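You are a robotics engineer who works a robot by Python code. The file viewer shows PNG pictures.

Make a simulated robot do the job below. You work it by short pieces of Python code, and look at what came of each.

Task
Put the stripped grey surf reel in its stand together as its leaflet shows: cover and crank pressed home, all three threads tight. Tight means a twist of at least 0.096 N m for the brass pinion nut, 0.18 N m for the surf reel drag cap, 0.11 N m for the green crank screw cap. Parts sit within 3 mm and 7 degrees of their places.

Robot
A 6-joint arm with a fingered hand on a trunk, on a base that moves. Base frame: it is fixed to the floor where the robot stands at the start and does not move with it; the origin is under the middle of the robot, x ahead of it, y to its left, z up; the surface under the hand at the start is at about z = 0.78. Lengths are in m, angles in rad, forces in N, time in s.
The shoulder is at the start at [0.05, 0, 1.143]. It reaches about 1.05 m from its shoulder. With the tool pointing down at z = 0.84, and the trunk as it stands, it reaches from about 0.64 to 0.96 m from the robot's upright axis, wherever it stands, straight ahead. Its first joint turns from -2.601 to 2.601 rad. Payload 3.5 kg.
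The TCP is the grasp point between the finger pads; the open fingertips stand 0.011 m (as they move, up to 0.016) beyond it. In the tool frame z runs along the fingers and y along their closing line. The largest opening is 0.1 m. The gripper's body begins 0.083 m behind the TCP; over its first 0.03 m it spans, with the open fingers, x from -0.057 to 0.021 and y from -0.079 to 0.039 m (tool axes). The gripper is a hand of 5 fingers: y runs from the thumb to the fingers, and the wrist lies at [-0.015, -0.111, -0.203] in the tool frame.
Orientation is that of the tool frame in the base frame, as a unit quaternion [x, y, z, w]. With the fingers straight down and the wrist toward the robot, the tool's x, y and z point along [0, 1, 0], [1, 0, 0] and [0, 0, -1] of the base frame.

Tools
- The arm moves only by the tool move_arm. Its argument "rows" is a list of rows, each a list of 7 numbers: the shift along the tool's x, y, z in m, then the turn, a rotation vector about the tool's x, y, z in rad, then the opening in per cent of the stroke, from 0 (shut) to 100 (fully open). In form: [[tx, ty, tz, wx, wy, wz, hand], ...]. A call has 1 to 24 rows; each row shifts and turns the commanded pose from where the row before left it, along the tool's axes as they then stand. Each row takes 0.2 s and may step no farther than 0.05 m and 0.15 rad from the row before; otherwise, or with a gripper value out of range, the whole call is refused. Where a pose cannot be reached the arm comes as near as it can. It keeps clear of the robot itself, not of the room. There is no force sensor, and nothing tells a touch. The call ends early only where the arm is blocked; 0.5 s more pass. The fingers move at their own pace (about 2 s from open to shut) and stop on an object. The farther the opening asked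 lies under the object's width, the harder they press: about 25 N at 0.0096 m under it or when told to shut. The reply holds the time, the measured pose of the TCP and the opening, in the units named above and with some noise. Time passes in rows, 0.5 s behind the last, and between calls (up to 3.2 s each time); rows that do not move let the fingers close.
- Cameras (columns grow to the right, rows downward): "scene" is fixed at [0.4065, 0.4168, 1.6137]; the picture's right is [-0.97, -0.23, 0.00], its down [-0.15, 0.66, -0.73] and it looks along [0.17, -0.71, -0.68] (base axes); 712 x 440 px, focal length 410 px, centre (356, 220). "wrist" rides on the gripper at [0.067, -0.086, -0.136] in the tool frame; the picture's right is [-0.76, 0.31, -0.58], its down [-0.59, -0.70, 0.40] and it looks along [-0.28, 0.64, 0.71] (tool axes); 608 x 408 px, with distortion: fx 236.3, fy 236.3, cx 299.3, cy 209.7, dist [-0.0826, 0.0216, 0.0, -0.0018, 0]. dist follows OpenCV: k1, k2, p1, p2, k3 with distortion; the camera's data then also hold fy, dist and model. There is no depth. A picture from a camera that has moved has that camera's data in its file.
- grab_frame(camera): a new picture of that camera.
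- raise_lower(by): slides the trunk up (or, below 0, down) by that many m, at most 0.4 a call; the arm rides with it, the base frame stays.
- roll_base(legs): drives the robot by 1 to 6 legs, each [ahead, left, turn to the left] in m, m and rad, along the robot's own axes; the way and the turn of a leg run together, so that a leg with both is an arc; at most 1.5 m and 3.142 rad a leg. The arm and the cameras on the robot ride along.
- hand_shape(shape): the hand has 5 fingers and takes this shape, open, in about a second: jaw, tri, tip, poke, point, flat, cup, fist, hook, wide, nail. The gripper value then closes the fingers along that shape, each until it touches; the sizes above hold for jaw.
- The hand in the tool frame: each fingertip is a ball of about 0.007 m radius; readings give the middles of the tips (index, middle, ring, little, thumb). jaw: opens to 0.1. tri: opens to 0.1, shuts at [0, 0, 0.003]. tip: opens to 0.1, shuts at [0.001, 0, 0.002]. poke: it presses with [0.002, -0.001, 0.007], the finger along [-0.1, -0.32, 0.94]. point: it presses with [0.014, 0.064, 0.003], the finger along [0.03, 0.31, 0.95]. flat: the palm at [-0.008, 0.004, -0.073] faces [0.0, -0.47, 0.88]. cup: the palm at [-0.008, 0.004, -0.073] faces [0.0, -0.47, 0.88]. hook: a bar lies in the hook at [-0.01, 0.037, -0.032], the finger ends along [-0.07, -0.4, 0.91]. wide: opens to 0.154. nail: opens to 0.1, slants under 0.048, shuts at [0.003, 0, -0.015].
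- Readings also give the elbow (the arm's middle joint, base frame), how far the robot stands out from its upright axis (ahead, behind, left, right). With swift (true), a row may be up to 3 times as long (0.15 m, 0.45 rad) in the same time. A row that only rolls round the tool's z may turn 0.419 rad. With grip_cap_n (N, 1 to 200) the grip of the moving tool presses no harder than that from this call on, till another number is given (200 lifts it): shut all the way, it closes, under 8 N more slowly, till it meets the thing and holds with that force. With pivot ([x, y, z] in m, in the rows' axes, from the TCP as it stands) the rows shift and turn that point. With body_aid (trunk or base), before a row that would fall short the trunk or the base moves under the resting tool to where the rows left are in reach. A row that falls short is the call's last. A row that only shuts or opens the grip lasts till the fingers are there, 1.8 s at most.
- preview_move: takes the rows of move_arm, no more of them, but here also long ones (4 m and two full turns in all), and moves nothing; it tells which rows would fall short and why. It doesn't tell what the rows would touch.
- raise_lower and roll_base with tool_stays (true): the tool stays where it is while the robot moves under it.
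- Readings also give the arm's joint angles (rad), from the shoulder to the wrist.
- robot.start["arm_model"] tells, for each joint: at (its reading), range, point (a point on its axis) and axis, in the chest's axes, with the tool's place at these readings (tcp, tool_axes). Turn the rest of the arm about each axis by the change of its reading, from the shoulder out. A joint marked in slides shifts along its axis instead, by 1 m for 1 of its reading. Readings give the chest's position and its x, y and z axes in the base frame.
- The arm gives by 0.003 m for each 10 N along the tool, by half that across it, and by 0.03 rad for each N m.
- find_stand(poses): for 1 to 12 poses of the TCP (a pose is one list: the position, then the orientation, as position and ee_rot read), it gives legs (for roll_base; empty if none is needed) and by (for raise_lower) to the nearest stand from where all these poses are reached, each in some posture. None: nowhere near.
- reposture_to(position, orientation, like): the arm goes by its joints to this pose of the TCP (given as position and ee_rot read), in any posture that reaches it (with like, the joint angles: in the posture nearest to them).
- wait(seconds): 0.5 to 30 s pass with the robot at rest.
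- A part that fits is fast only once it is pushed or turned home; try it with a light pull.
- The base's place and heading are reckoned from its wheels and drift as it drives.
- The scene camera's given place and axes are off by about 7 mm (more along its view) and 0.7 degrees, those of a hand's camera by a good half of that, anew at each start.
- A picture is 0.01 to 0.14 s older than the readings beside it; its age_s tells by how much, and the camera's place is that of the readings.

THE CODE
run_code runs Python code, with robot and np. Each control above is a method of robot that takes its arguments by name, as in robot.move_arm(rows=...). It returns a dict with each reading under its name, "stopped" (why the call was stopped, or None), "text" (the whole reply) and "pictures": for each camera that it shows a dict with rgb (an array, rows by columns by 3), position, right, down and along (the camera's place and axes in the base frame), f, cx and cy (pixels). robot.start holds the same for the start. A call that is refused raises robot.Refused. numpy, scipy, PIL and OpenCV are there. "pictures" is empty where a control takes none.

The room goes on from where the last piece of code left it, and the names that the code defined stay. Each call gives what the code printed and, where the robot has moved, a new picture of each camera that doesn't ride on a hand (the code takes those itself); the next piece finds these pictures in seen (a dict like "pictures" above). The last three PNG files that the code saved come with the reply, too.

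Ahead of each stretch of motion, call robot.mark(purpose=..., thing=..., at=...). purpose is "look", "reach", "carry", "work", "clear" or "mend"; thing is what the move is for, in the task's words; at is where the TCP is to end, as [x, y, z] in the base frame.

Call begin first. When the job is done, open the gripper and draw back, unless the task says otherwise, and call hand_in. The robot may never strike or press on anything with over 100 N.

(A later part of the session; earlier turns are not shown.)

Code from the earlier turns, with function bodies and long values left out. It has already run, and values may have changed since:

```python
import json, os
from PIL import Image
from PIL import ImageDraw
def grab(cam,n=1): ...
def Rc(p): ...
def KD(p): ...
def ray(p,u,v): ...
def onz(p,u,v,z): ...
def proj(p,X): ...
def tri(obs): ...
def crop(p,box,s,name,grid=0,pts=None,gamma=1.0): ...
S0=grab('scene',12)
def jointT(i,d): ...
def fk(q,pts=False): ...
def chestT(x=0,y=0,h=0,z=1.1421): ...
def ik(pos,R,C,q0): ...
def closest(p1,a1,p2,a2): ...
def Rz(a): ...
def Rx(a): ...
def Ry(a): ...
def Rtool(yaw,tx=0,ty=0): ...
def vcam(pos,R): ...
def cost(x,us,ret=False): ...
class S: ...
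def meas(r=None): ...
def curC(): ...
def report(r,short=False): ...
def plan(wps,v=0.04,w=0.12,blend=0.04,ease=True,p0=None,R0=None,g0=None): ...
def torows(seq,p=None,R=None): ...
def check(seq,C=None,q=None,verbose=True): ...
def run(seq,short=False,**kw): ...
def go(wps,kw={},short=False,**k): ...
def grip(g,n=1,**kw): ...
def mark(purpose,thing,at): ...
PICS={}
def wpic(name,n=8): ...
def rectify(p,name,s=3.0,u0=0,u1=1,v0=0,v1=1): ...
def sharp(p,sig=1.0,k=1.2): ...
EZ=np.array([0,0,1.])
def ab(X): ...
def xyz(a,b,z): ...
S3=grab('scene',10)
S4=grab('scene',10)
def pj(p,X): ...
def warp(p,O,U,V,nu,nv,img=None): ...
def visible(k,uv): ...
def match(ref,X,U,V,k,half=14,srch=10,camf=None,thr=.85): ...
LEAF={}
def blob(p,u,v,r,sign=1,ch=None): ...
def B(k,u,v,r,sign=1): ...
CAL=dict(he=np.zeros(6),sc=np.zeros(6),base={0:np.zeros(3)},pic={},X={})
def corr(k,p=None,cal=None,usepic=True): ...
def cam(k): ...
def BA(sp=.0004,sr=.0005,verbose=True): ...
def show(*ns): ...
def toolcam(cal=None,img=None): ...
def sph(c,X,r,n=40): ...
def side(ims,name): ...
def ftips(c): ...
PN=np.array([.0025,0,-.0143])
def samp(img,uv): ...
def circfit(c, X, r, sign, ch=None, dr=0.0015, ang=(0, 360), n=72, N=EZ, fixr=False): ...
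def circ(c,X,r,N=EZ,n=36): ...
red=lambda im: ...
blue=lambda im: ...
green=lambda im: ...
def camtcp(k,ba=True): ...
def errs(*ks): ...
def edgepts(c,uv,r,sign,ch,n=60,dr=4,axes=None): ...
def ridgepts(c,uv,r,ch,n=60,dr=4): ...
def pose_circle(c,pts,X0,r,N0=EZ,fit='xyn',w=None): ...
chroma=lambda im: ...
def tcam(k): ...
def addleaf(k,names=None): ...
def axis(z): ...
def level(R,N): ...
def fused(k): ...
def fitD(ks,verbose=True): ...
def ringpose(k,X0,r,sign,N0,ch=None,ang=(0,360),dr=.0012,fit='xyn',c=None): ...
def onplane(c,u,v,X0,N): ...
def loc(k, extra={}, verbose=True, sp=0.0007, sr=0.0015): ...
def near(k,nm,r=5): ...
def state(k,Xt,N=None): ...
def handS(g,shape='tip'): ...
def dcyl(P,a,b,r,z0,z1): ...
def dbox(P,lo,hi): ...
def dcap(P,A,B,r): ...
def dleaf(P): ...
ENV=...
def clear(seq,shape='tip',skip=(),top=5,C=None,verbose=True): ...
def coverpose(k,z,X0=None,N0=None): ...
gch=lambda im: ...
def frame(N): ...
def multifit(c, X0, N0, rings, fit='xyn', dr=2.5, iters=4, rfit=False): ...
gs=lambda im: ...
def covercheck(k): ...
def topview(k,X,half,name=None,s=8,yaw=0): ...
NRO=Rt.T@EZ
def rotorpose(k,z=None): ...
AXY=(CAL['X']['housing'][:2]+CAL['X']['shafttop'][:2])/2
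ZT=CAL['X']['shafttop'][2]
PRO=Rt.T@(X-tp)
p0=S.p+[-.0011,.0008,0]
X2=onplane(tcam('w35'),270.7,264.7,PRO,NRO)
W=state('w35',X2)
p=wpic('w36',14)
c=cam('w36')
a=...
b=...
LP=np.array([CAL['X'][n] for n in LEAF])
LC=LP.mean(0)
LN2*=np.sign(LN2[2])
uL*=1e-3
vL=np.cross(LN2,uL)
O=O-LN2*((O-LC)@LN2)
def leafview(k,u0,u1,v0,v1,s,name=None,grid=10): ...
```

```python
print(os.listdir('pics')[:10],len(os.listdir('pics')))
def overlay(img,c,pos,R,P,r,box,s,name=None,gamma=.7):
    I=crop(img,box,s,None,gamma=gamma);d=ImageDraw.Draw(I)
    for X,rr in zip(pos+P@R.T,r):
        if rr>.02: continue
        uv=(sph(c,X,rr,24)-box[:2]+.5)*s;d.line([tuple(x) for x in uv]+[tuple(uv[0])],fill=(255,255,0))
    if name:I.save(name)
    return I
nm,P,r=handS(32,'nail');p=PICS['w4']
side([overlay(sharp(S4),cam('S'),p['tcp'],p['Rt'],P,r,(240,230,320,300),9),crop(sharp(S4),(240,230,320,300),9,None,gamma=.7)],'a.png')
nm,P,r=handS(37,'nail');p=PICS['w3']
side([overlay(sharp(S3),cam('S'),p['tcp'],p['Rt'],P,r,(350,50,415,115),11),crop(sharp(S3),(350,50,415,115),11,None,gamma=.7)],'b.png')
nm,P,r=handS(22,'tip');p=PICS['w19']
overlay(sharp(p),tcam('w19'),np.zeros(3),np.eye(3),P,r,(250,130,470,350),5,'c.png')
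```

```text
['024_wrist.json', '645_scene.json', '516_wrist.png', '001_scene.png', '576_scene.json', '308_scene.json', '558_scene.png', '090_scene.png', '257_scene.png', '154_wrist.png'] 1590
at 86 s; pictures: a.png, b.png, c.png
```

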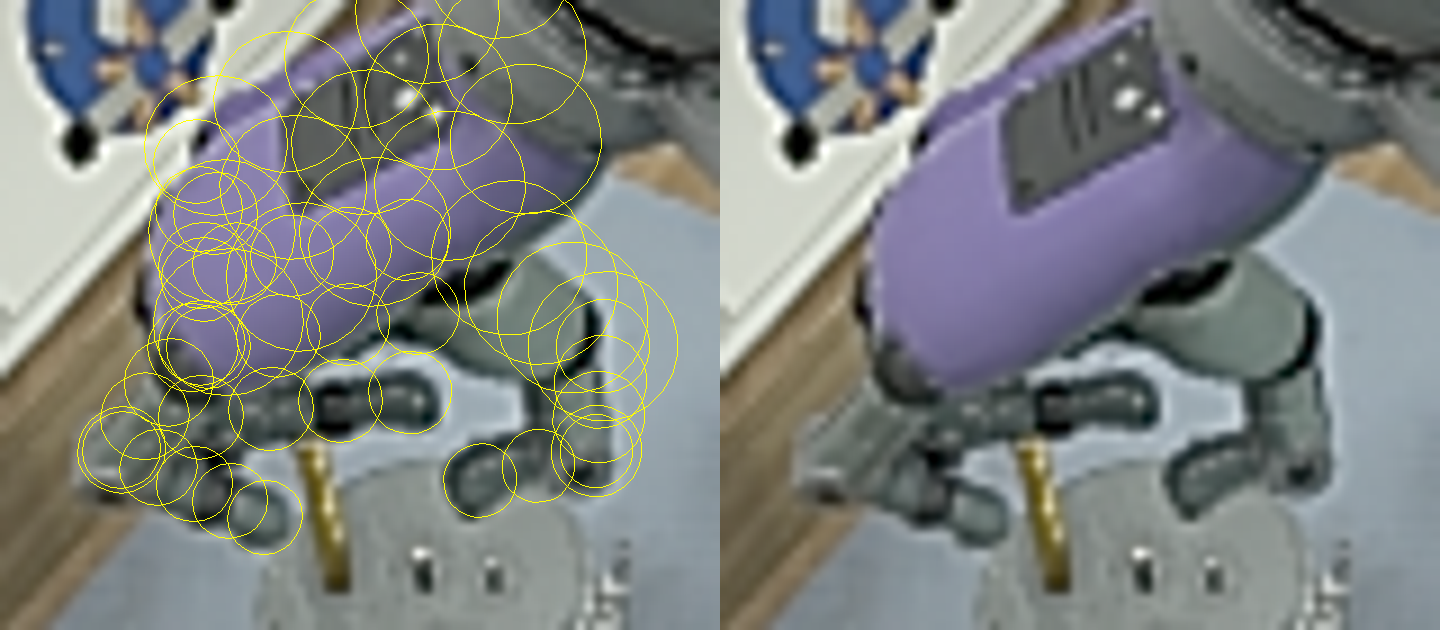

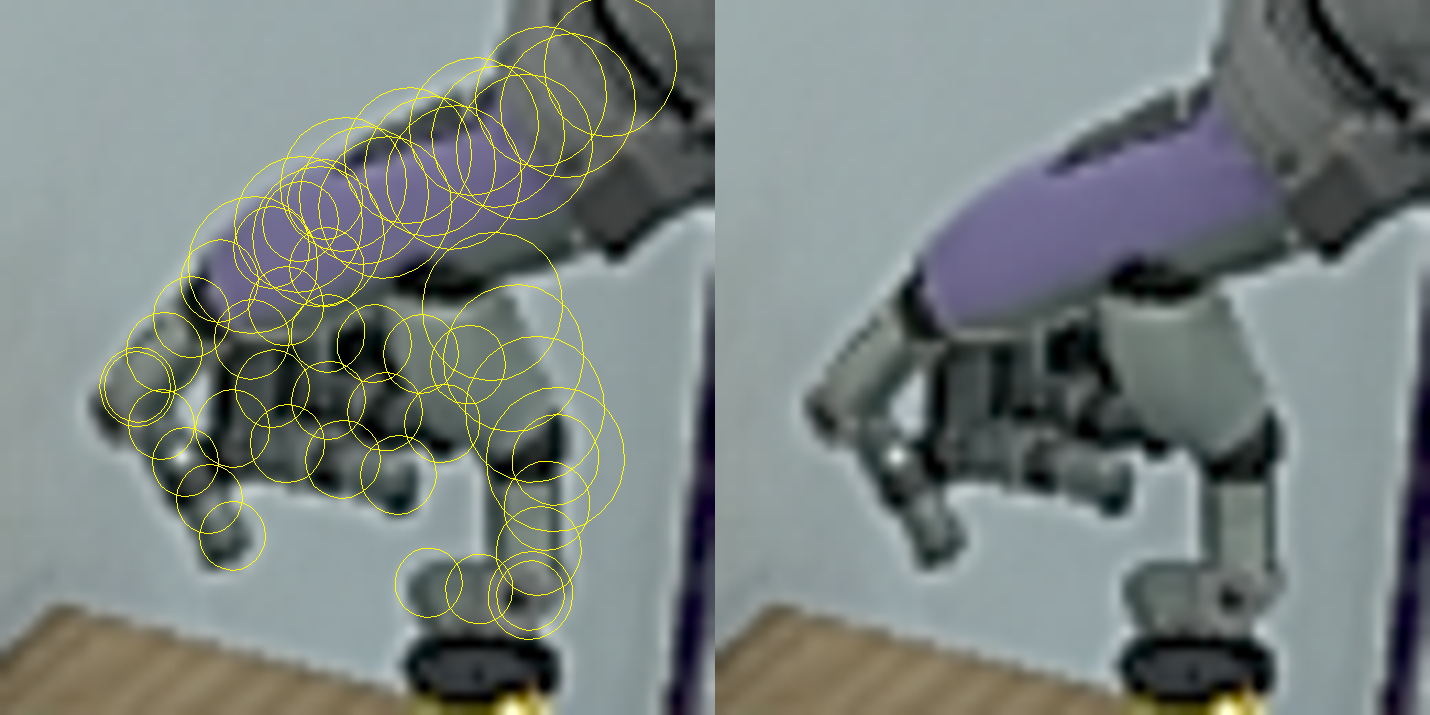

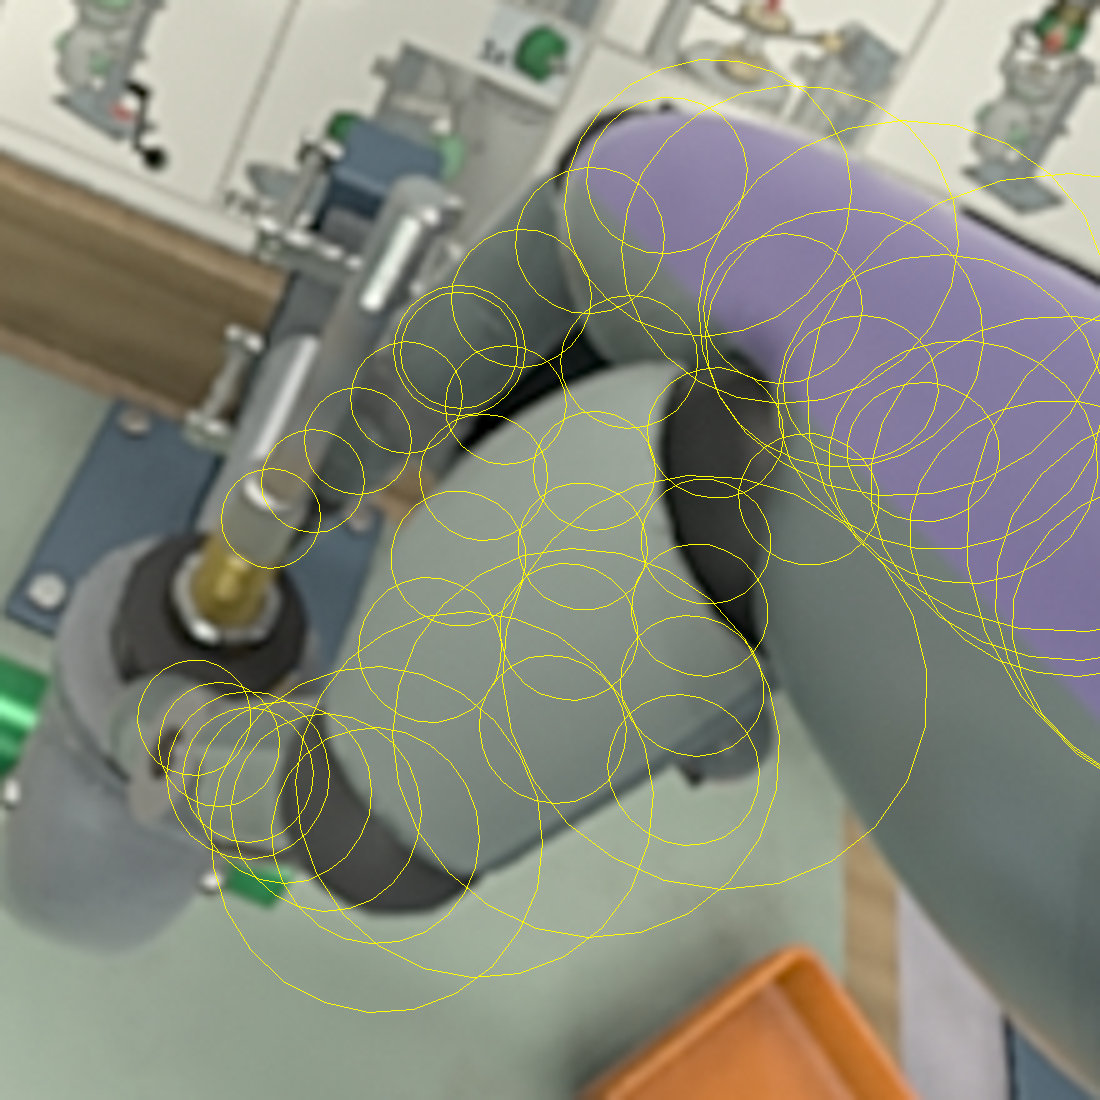

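```python
def handS(g,shape='tip'):
    w=g/2000.;L=[]
    def seg(nm,a,b,r,n=3):
        for t in np.linspace(0,1,n): L.append((nm,np.array(a)*(1-t)+np.array(b)*t,r))
    if shape=='nail' and g<48:
        ti=(.0025,w+.007,-.0143);tt=(.0025,-w-.008,-.0143);pip=(.005,w*.8+.039,-.046);ip=(.002,-w-.029,-.0175);mcp=(.002,-w*.5-.038,-.054)
    else:
        ti=(0,w+.007,.003);tt=(0,-w-.008,.003);pip=(.004,w*.5+.022,-.042);ip=(0,-w*.9-.018,-.013);mcp=(.002,-w*.5-.036,-.045)
    seg('index',ti,pip,.0075,8);seg('index',pip,(.008,.034,-.08),.0085,5)
    seg('thumb',tt,ip,.0075,4);seg('thumb',ip,mcp,.0085,7);seg('thumb',mcp,mcp,.010,1);seg('thumb',np.array(mcp)*.7+np.array((.002,-.03,-.093))*.3,(.002,-.03,-.093),.014,4)
    if shape in('tip','nail'): cur=[(-.009,-.012,-.033,.022,-.039),(-.0235,-.016,-.04,.02,-.045),(-.0335,-.016,-.049,.015,-.052)]
    elif shape=='tri': cur=[(-.0235,-.016,-.04,.02,-.045),(-.0335,-.016,-.049,.015,-.052)];seg('middle',(-.011,w+.007,.003),(-.011,w*.5+.022,-.042),.008,7)
    else:
        cur=[]
        for x,z in((-.011,.004),(-.028,0),(-.043,-.015)): seg('fingers',(x,w+.007,z),(x,w*.5+.022,-.042),.008,6);seg('fingers',(x,w*.5+.022,-.042),(x,.034,-.08),.009,3)
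    for x,y,z,y2,z2 in cur: seg('curled',(x,y,z),(x*1.25,y2,z2),.0078,6);seg('curled',(x*1.25,y2,z2),(x*1.3,.032,-.08),.0085,4)
    for x in(-.043,-.018,.007): seg('palm',(x,.024,-.085),(x,-.045,-.125),.014,6)
    L.append(('flange',np.array([-.015,-.066,-.143]),.04));L.append(('flange',np.array([-.015,-.09,-.175]),.04));L.append(('wrist',np.array([-.015,-.111,-.203]),.052))
    L.append(('camera',np.array([.071,-.095,-.146]),.022))
    return [l[0] for l in L],np.array([l[1] for l in L]),np.array([l[2] for l in L])
RA,RB=ab(axis(0))[:2];ZD=.9555
def dbail(P):
    t=np.radians(np.linspace(-90,90,37));Q=np.c_[RA-.0485*np.cos(t),RB+.0445*np.sin(t),np.full(37,.9975)]
    return np.linalg.norm(P[:,None]-Q[None],axis=2).min(1)-.0015
ENV.update(shaft=lambda P:np.minimum(dcyl(P,RA,RB,.003,.92,1.0275),dcyl(P,RA,RB,.0045,.92,.98)),disc=lambda P:dcyl(P,RA,RB,.0255,.93,ZD),
  armL=lambda P:dbox(P,(RA-.009,RB+.035,.935),(RA+.009,RB+.0445,.9985)),armR=lambda P:dbox(P,(RA-.009,RB-.0445,.935),(RA+.009,RB-.036,.9985)),
  bail=lambda P:np.minimum(dbail(P),dcap(P,(RA-.015,RB-.044,.999),(RA-.026,RB-.042,.999),.0033)))
go([(S.p+[0,0,.055],)],v=.03)
r=robot.hand_shape(shape='nail');S.g=100.;report(r,True)
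Rn=Rtool(10,0,2);XW=np.r_[CAL['X']['washerL'][:2],.7945]
mark('reach','steel washer',XW-Rn@PN)
wps=[(xyz(.645,-.2,1.04),Rtool(-62,0,0),60),(XW+xyz(.0,-.03,.10)-Rn@PN,Rtool(5,0,2),31),(XW+[0,0,.022]-Rn@PN,Rn,31,.025)]
seq=plan(wps,blend=.07);check(seq);clear(seq,'nail',top=6)
run(seq)
p=wpic('w37',12);errs('w37');print(S.last['fingertips'])
crop(p,(0,0,608,408),2,'b.png')
c=cam('w37');X=CAL['X']['washerL']
crop(sharp(p),(250,195,350,305),9,'a.png',grid=10,gamma=.8,pts=circ(c,X,.0104))
PICS['S9']=grab('scene',16)
crop(sharp(PICS['S9']),(355,125,415,200),12,'c.png',grid=10,gamma=.7)
```

```text
t 87.2 pos [ 0.543  -0.5146  1.0446] err mm [-0.3 -1.7  0.2] rot err deg [ 0.11 -0.01 -0.14] w 0.0957 stop None
   q [0.178, 1.735, 0.0, 0.169, -0.653, -1.74, 1.525] chest [-0.1237, -0.2883, 1.1422]
t 88.1 pos [ 0.5431 -0.5144  1.0449] err mm [-0.2 -1.5  0.5] rot err deg [ 0.1  -0.13 -0.14] w 0.0976 stop None
n 21 max ik err 0.0 qmin [-0.44  1.35  0.    0.09 -0.65 -1.72  0.39] qmax [ 0.16  1.74  0.    0.16 -0.2  -0.73  1.49] max dq 0.11
  clear: shaft 10(index@1), table 30(index@20), armL 33(index@3), bail 34(index@0), armR 35(index@0), boat 52(palm@20)
t 94.0 pos [0.5973 0.0211 0.8034] err mm [ 0.4 -0.6  1.3] rot err deg [-0.03 -0.17 -0.19] w 0.0309 stop None
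   q [-0.443, 1.356, 0.0, 0.159, -0.204, -0.73, 0.391] chest [-0.124, -0.2871, 1.1427]
w37 vs cmd: read [ 0.4 -0.6  1.3] [-0.03 -0.17 -0.19] cam [ 0.4 -2.   0.5] [-0.08 -0.17 -0.26] BA [ 0.4 -2.   0.5] [-0.08 -0.17 -0.26]
[[0.002, 0.0227, -0.0135], [-0.0078, -0.0121, -0.032], [-0.0223, -0.0171, -0.0408], [-0.0325, -0.0169, -0.048], [0.0013, -0.0235, -0.0156]]
at 94 s; pictures: scene, b.png, a.png, c.png
```

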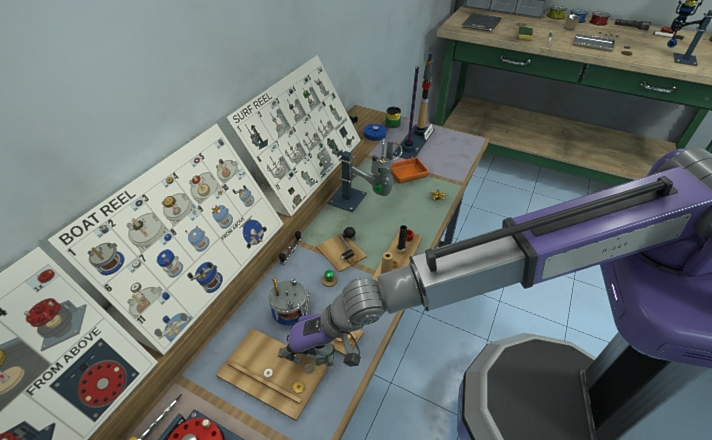

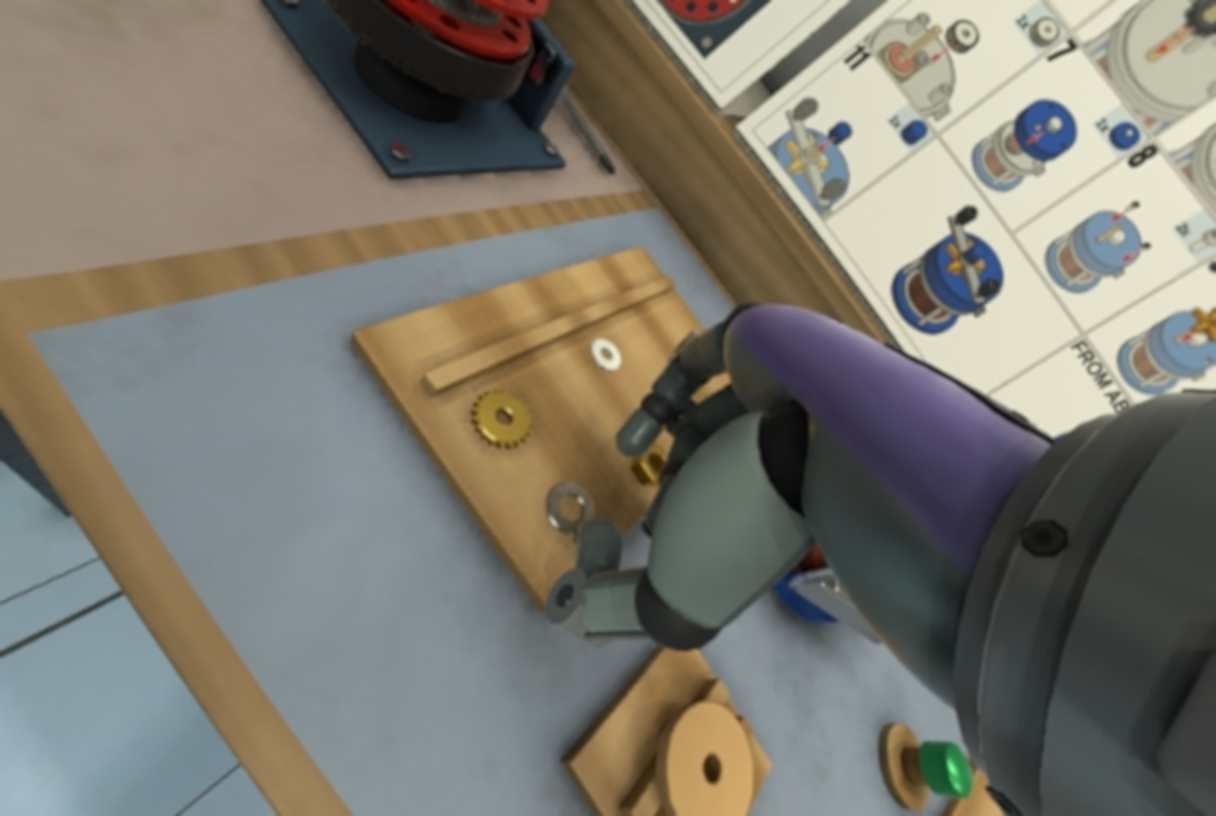

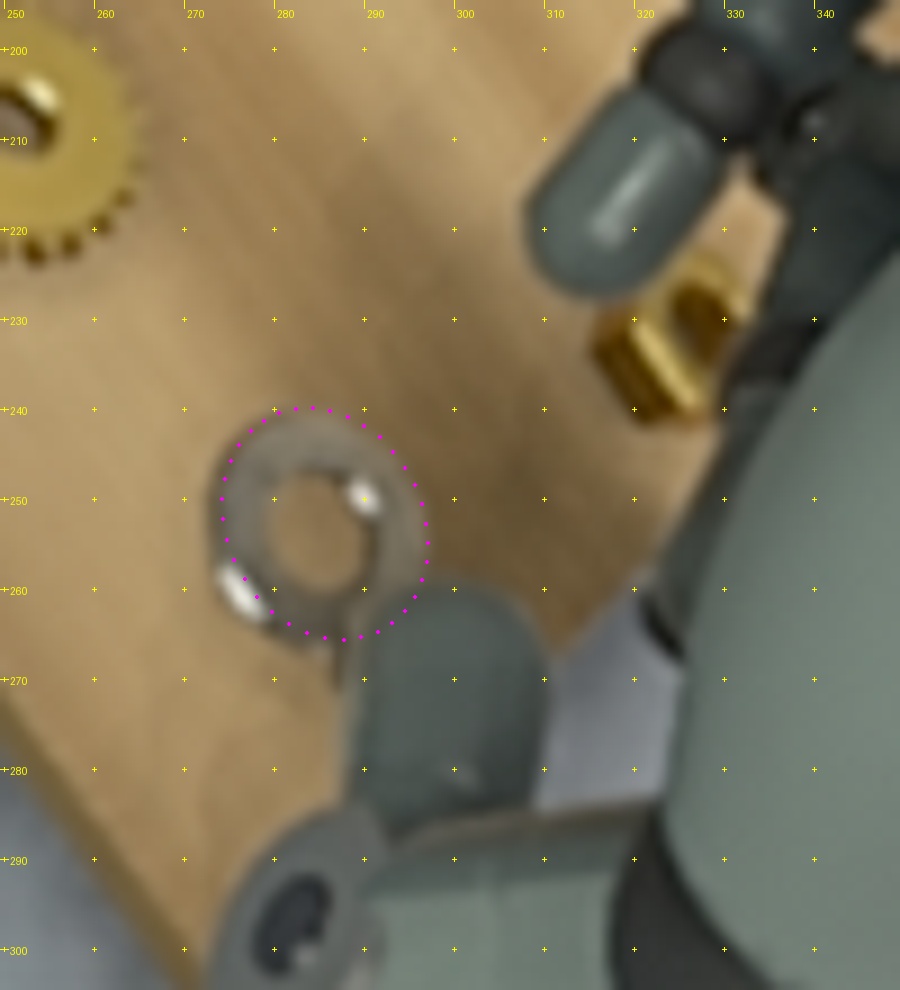

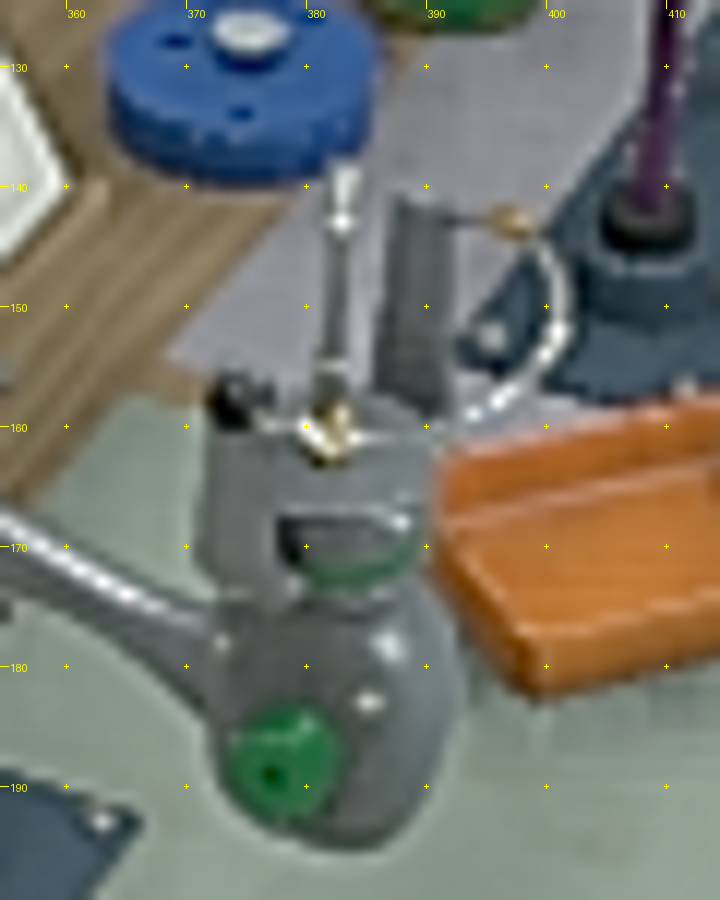

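```python
def rotorpts(yaw):
    R=Rz(yaw+72.1);H=CAL['X']['rhole'];return {n:axis(ZD)+R@(CAL['X'][n]-H) for n in('roller','hingeL','armR','armL')}
for y in(-104,-108): print(y,{n:pj(cam('S'),X)[0].round(1) for n,X in rotorpts(y).items()})
print(blob(PICS['S9'],397,142.7,3,1,lambda im:im[...,0]-im[...,2]),blob(PICS['S9'],374,158,3,-1),blob(S0,450.7,125.5,3,1,lambda im:im[...,0]-im[...,2]),blob(S0,450.2,140.6,3,-1))
loc('w37',{'gear':B('w37',252,207.5,6,-1),'washerS':B('w37',303.2,176.8,4,-1)});errs('w37')
off=camtcp('w37')[0]-PICS['w37']['cp']
PN=np.array([.002,-.0004,-.0143])
go([(XW-Rn@PN-off,Rn,31)],v=.008)
wpic('w38',6)
grip(0,1,grip_cap_n=5);print(S.last['fingertips'])
wpic('w39',6);errs('w38','w39')
side([crop(sharp(PICS[k]),(270,205,335,295),9,None,grid=10,gamma=.7) for k in('w38','w39')],'a.png')
```

```text
-104 {'roller': array([395.9, 141.9]), 'hingeL': array([375.5, 158.3]), 'armR': array([388.6, 140.5]), 'armL': array([376.3, 155.6])}
-108 {'roller': array([396.7, 142.5]), 'hingeL': array([374.5, 158. ]), 'armR': array([389.5, 140.8]), 'armL': array([375.4, 155.3])}
[397.1327 143.0854] [373.5149 158.7128] [450.5587 125.3855] [450.1719 140.787 ]
loc w37 15 rms 0.07 [-0.12  0.12  0.43] [-0.03 -0.05  0.06] {'gear': array([ 0., -0.]), 'washerS': array([0., 0.])}
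w37 vs cmd: read [ 0.4 -0.6  1.3] [-0.03 -0.17 -0.19] cam [ 0.4 -2.   0.5] [-0.08 -0.17 -0.26] BA [ 0.5 -1.8  1. ] [-0.1  -0.21 -0.21]
t 95.1 pos [0.5966 0.0241 0.7819] err mm [-0.1  0.   2.8] rot err deg [-0.02 -0.34 -0.19] w 0.0317 stop None
   q [-0.449, 1.323, 0.0, 0.164, -0.218, -0.695, 0.41] chest [-0.1243, -0.2873, 1.1429]
t 96.7 pos [0.5959 0.0238 0.7799] err mm [-0.8 -0.3  0.8] rot err deg [-0.02 -0.34 -0.19] w 0.0144 stop None
[[0.004, 0.0138, -0.0155], [-0.0079, -0.0118, -0.0339], [-0.0234, -0.017, -0.0428], [-0.0327, -0.0155, -0.0504], [0.0039, -0.0153, -0.0149]]
w38 vs cmd: read [-0.1  0.   2.8] [-0.02 -0.34 -0.19] cam [ 0.1 -1.3  2.5] [-0.04 -0.4  -0.18] BA [ 0.1 -1.3  2.5] [-0.04 -0.4  -0.18]
w39 vs cmd: read [-0.8 -0.3  0.8] [-0.02 -0.34 -0.19] cam [-1.2 -1.8  2.4] [-0.03 -0.27 -0.3 ] BA [-1.2 -1.8  2.4] [-0.03 -0.27 -0.3 ]
at 97 s; pictures: scene, a.png
```

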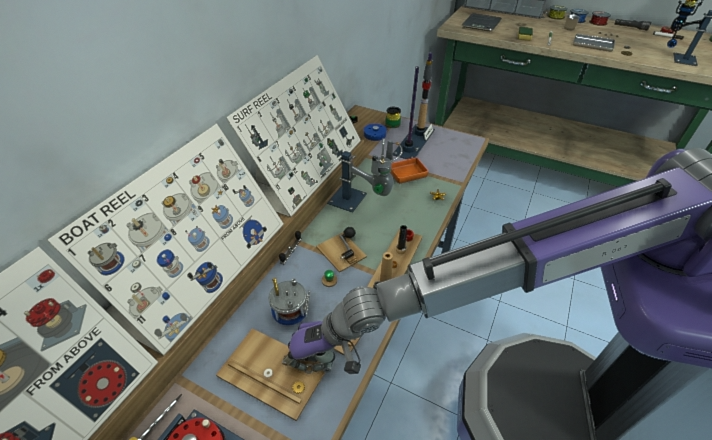

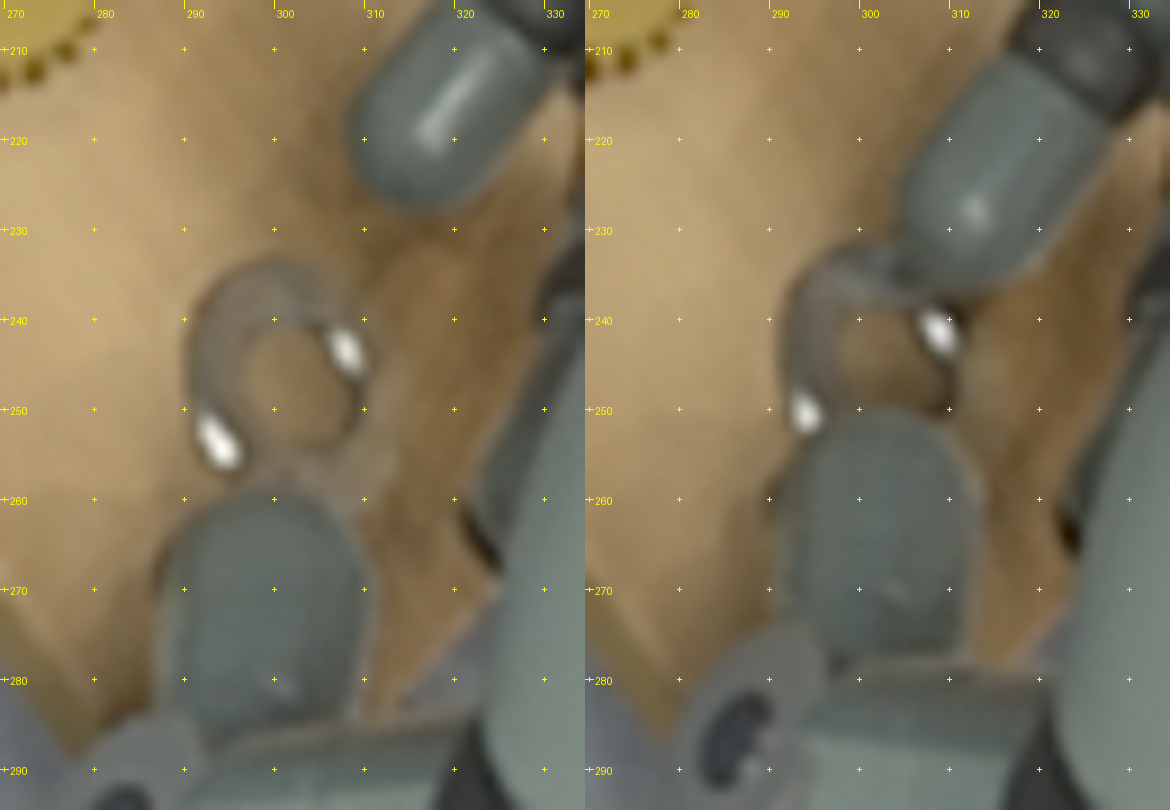

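```python
mark('carry','steel washer',axis(.97))
go([(S.p+[0,0,.032],)],v=.008,ease=False)
print(S.last['fingertips'])
wpic('w40',12);errs('w40')
side([crop(sharp(PICS[k]),(280,215,330,275),12,None,grid=10,gamma=.7) for k in('w39','w40')],'a.png')
crop(sharp(grab('scene',12)),(275,325,345,385),13,'b.png',gamma=.7)
```

```text
t 98.0 pos [0.5974 0.0221 0.811 ] err mm [ 0.7 -2.  -0.1] rot err deg [-0.03 -0.18 -0.1 ] w 0.0137 stop None
   q [-0.449, 1.368, 0.0, 0.159, -0.206, -0.744, 0.394] chest [-0.124, -0.2871, 1.1427]
[[0.0035, 0.0144, -0.0148], [-0.008, -0.0156, -0.0463], [-0.023, -0.0187, -0.0518], [-0.0311, -0.017, -0.0595], [0.0029, -0.0147, -0.0147]]
w40 vs cmd: read [ 0.7 -2.  -0.1] [-0.03 -0.18 -0.1 ] cam [-0.6 -0.6 -0.1] [-0.08 -0.16 -0.2 ] BA [-0.6 -0.6 -0.1] [-0.08 -0.16 -0.2 ]
at 98 s; pictures: scene, a.png, b.png
```

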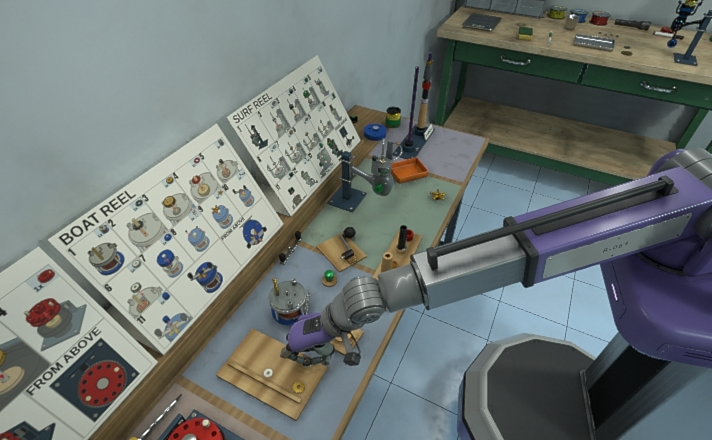

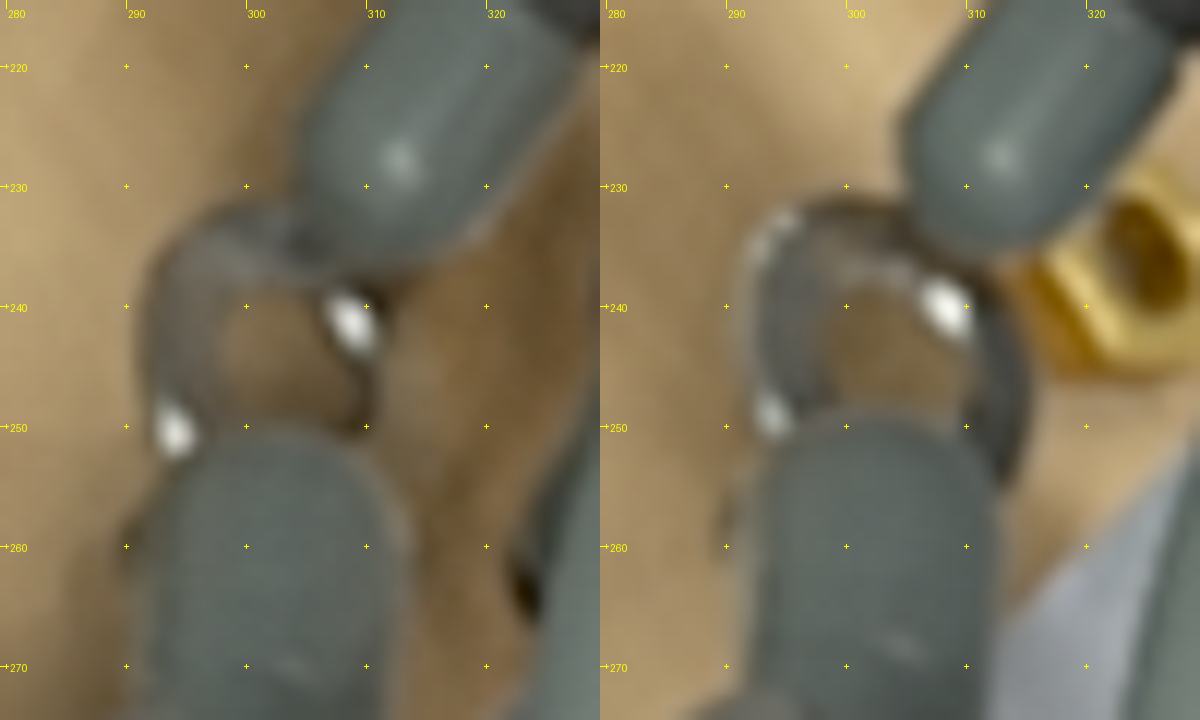

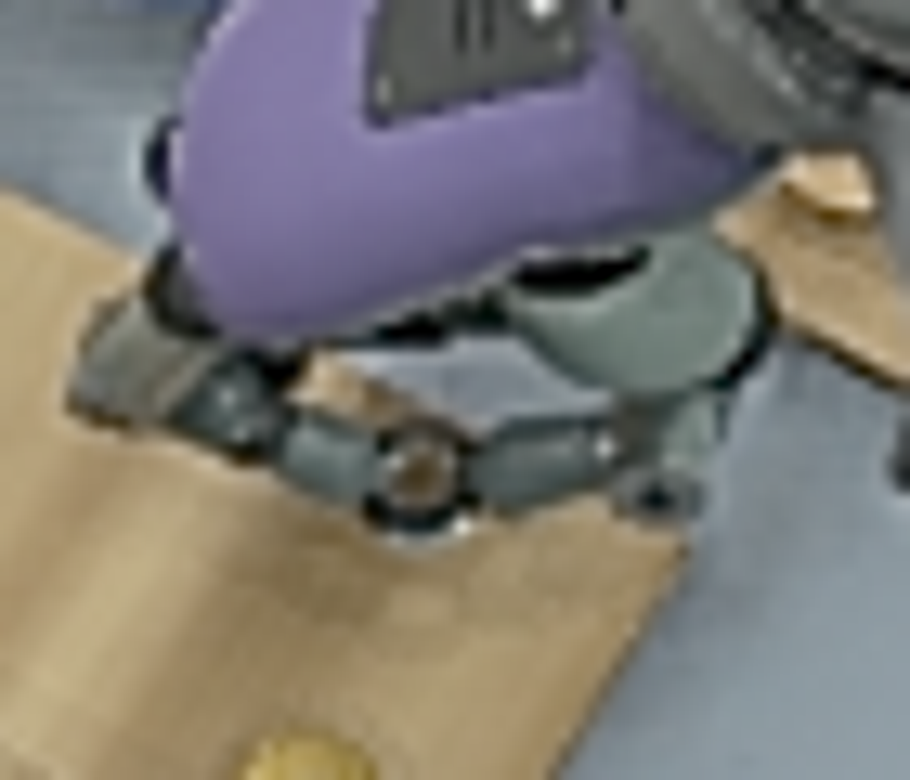

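```python
_h=handS
def handS(g,shape='tip'):
    nm,P,r=_h(g,shape)
    if shape=='nail' and g<48:
        P=P.copy()
        for i,n in enumerate(nm):
            if n=='thumb' and P[i,2]>-.06: P[i,1]-=.0035*np.clip((-P[i,1]-g/2000-.008)/.021,0,1)
    return nm,P,r
S.ry=-6.5
def rloc(P):
    a=np.radians(-S.ry);Q=P.copy();x=P[:,0]-RA;y=P[:,1]-RB;Q[:,0]=RA+x*np.cos(a)-y*np.sin(a);Q[:,1]=RB+x*np.sin(a)+y*np.cos(a);return Q
ENV.update(armL=lambda P:dbox(rloc(P),(RA-.009,RB+.035,.935),(RA+.009,RB+.0445,.9985)),armR=lambda P:dbox(rloc(P),(RA-.009,RB-.0445,.935),(RA+.009,RB-.036,.9985)),
  bail=lambda P:np.minimum(dbail(rloc(P)),dcap(rloc(P),(RA-.015,RB-.044,.999),(RA-.026,RB-.042,.999),.0033)))
c=tcam('w40')
for z in(-.007,-.008,-.009,-.010): print(onplane(c,304,244.2,np.array([0,0,z]),Rn.T@EZ))
PW=np.array([.0032,0,-.0092])
for ty in(112,118,124,130,-122,-130):
    R=Rtool(ty-14,0,2);seq=[(axis(z)-R@PW,R,g) for z,g in((1.04,14),(1.0,14),(.99,14),(.98,14),(.974,14),(.974,25))]
    q=np.array([.4,1.6,0,.2,.6*np.sign(ty),-1.8,-1.6*np.sign(ty)]);print(ty);check(seq,q=q);clear(seq,'nail',top=5)
```

```text
[ 0.0013  0.0021 -0.007 ]
[ 0.0018  0.0014 -0.0079]
[ 0.0023  0.0007 -0.0089]
[ 0.0028 -0.0001 -0.0099]
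112
n 6 max ik err 0.0127 qmin [ 0.46  1.6   0.    0.26  0.55 -2.01 -2.04] qmax [ 0.46  1.69  0.    0.26  0.57 -1.97 -1.99] max dq 0.05
  clear: bail -3(index@5), armL 1(curled@4), shaft 2(index@4), armR 3(thumb@2), disc 16(index@4)
118
n 6 max ik err 0.0276 qmin [ 0.45  1.6   0.    0.26  0.52 -2.01 -2.13] qmax [ 0.45  1.69  0.    0.26  0.54 -2.01 -2.08] max dq 0.05
  clear: bail -2(index@5), armL 1(curled@4), shaft 2(index@4), armR 7(thumb@2), disc 16(index@4)
124
n 6 max ik err 0.0416 qmin [ 0.43  1.6   0.    0.25  0.48 -2.01 -2.22] qmax [ 0.44  1.68  0.    0.26  0.5  -2.01 -2.17] max dq 0.05
  clear: bail -2(index@5), armL 1(curled@4), shaft 2(index@4), armR 10(thumb@2), disc 16(index@4)
130
n 6 max ik err 0.0546 qmin [ 0.42  1.6   0.    0.25  0.43 -2.01 -2.31] qmax [ 0.42  1.68  0.    0.26  0.45 -2.01 -2.27] max dq 0.05
  clear: bail -2(index@5), armL 1(curled@4), shaft 2(index@4), armR 14(thumb@5), disc 16(index@4)
-122
n 6 max ik err 0.0007 qmin [ 0.19  1.61  0.    0.22 -0.59 -2.01  2.02] qmax [ 0.19  1.7   0.    0.22 -0.57 -1.93  2.08] max dq 0.06
  clear: bail -3(index@5), armL -2(thumb@2), armR -0(index@5), shaft 2(index@4), disc 16(index@4)
-130
n 6 max ik err 0.0213 qmin [ 0.2   1.6   0.    0.22 -0.55 -2.01  2.15] qmax [ 0.2   1.69  0.    0.23 -0.53 -2.    2.2 ] max dq 0.05
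  clear: bail -2(index@5), shaft 2(index@4), armL 2(curled@4), armR 5(index@5), disc 16(index@4)
at 98 s; pictures: none, as the robot has not moved
```

```python
PW=np.array([.0027,.0001,-.0097]);Rw=Rtool(-14,0,2)
wps=[(S.p+xyz(0,-.01,.13),Rtool(6,0,2)),(axis(ZT+.045)+xyz(0,.12,0)-Rw@PW,Rtool(-10,0,2)),(axis(ZT+.04)-Rw@PW,Rw),(axis(ZT+.009)-Rw@PW,Rw,None,.012)]
seq=plan(wps,blend=.05);check(seq);clear([(p,R,14) for p,R,g in seq],'nail',top=6)
run(seq)
print(S.last['fingertips'])
p=wpic('w41',14);loc('w41',{'scFL':near('w41','scFL')});errs('w41')
a=crop(sharp(p),(215,200,340,315),7,None,grid=10,gamma=.7,pts=circ(cam('w41'),axis(ZT),.003,n=12))
PICS['S9']=grab('scene',16)
b=crop(sharp(PICS['S9']),(362,115,407,175),13,None,grid=10,gamma=.7);side([a,b],'a.png')
crop(p,(0,0,608,408),2,'b.png')
```

```text
n 20 max ik err 0.0 qmin [-0.45  1.4   0.    0.07 -0.21 -1.15 -0.18] qmax [ 0.41  1.79  0.    0.15  0.15 -0.78  0.41] max dq 0.07
  clear: shaft 10(index@19), bail 38(thumb@19), armL 47(index@19), armR 47(thumb@19), table 61(index@0), boat 63(curled@0)
t 103.1 pos [ 0.5433 -0.5138  1.0262] err mm [-2.1 -0.6 -0.6] rot err deg [-0.3  -0.13  0.03] w 0.0136 stop None
   q [0.408, 1.728, 0.0, 0.077, 0.143, -1.093, -0.18] chest [-0.1242, -0.2873, 1.1427]
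[[0.004, 0.0137, -0.0144], [-0.0081, -0.015, -0.042], [-0.0233, -0.0193, -0.0492], [-0.0321, -0.0179, -0.057], [0.0019, -0.0145, -0.0153]]
loc w41 41 rms 0.05 [ 0.68  1.03 -0.71] [ 0.03 -0.01  0.03] {'scFL': array([-0.1, -0.1])}
w41 vs cmd: read [-2.1 -0.6 -0.6] [-0.3  -0.13  0.03] cam [-1.9 -1.8  0.6] [-0.25 -0.16  0.09] BA [-1.2 -0.7 -0.2] [-0.22 -0.17  0.12]
at 103 s; pictures: scene, a.png, b.png
```

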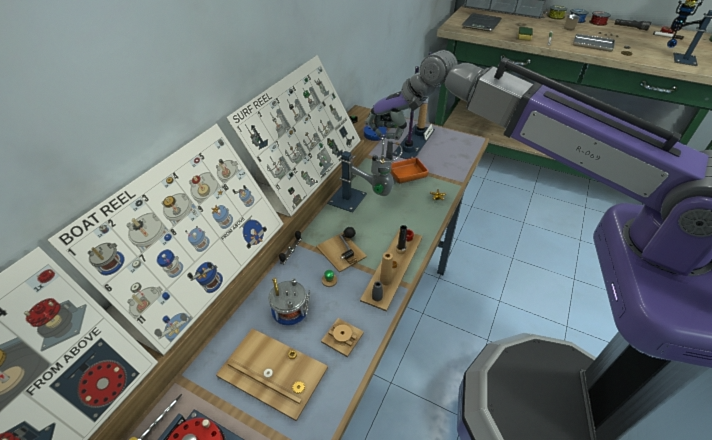

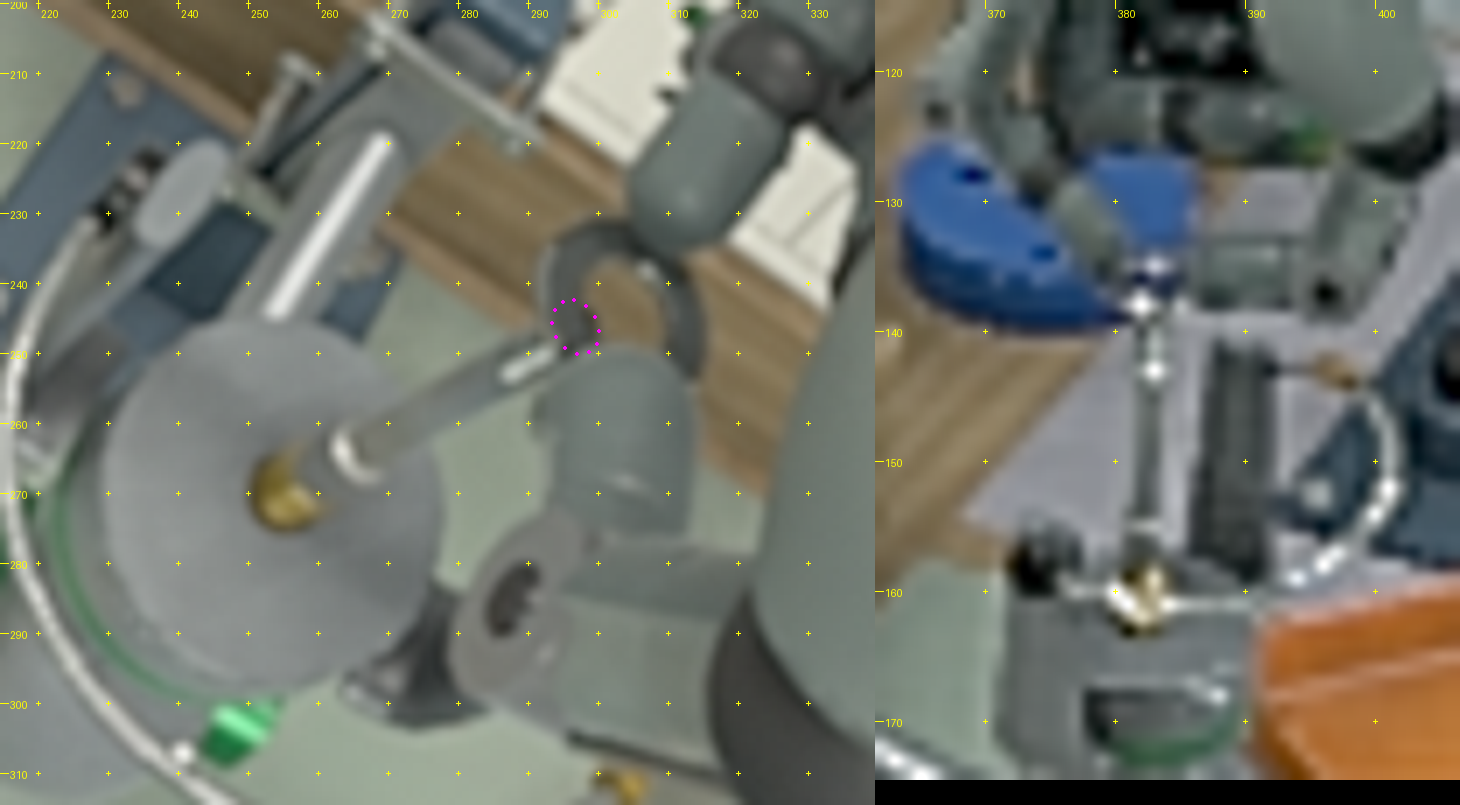

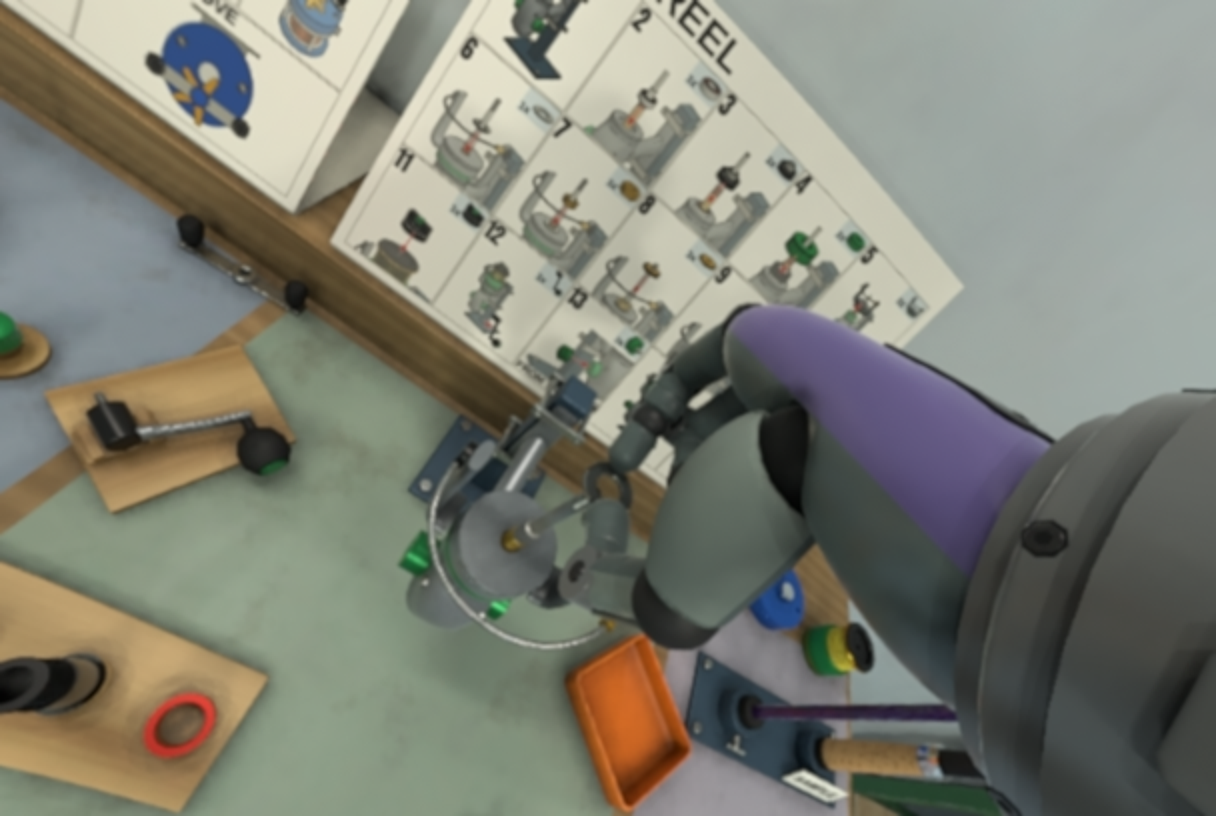

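```python
c=tcam('w41');UP=Rw.T@EZ
rb=lambda im:im[...,0]-im[...,2]*.5
for z in(-.0085,-.0097):
    X0=onplane(c,303.6,243.8,np.array([0,0,z]),UP)
    X,N,rr,e,P=multifit(c,X0,UP,[(.0105,-.0005,rb,1,lambda u,v:(u<303 and v<241) or (u>311 and 240<v<254)),(.0053,-.0005,rb,-1,lambda u,v:v<249 and (u>299 or v<241))],fit='xy',dr=2.5,rfit=True);print(X,N,rr,e);W=state('w41',X)
crop(sharp(PICS['w41']),(285,222,325,262),20,'a.png',pts=P,gamma=.7)
```

```text
[ 0.0019  0.0022 -0.0084] [ 0.0349  0.     -0.9994] [np.float64(0.01015), np.float64(0.0051)] 0.35
part at [ 0.5468 -0.5128  1.0351] off axis mm [ 0.7 -1.9] 
[ 0.0024  0.0014 -0.0096] [ 0.0349  0.     -0.9994] [np.float64(0.01007), np.float64(0.00506)] 0.37
part at [ 0.546  -0.5121  1.0363] off axis mm [-0.1 -1.2]
at 103 s; pictures: a.png
```

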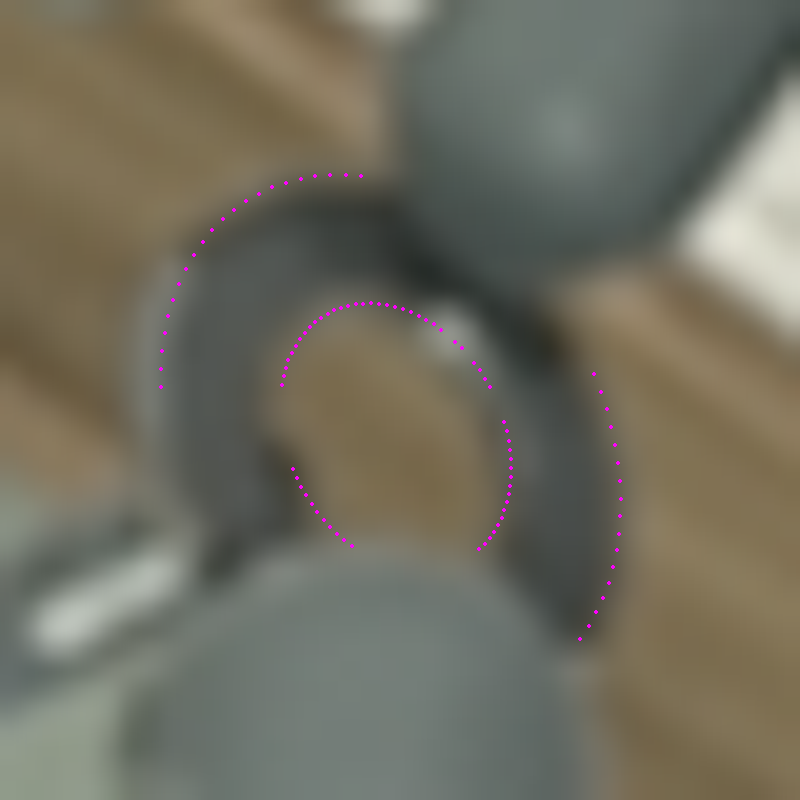

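```python
PW=np.array([.0025,.0012,-.0098])
p0=S.p+[.0004,.0011,0]
go([(p0+[0,0,-.004],None,None,.004),(p0+[0,0,-.031],None,None,.008)],blend=0,ease=False)
p=wpic('w42',14);loc('w42',{'scFL':near('w42','scFL')});errs('w42');W=state('w42',PW);print(S.last['fingertips'])
c=cam('w42')
a=crop(sharp(p),(255,215,335,310),9,None,grid=10,gamma=.7,pts=np.r_[circ(c,axis(ZT),.003,n=12),circ(c,axis(W[2]),.0103),circ(c,axis(W[2]),.0052,n=16)])
PICS['S9']=grab('scene',16)
b=crop(sharp(PICS['S9']),(365,125,407,170),16,None,grid=10,gamma=.7);side([a,b],'a.png')
```

```text
t 104.5 pos [ 0.545  -0.512   0.9967] err mm [-0.8  0.1  0.9] rot err deg [-0.14 -0.15  0.03] w 0.0136 stop None
   q [0.405, 1.672, 0.0, 0.073, 0.145, -1.037, -0.187] chest [-0.1242, -0.2873, 1.1427]
loc w42 38 rms 0.06 [ 0.61  0.44 -0.4 ] [-0.04 -0.02  0.05] {'scFL': array([ 0.1, -0.1])}
w42 vs cmd: read [-0.8  0.1  0.9] [-0.14 -0.15  0.03] cam [-1.8 -0.1  0.1] [-0.17 -0.06  0.03] BA [-1.1  0.3 -0.2] [-0.22 -0.08  0.08]
part at [ 0.5465 -0.51    1.0055] off axis mm [0.3 1. ] 
[[0.004, 0.0137, -0.0144], [-0.0081, -0.015, -0.042], [-0.0233, -0.0193, -0.0492], [-0.0321, -0.0179, -0.057], [0.0019, -0.0145, -0.0153]]
at 104 s; pictures: scene, a.png
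```

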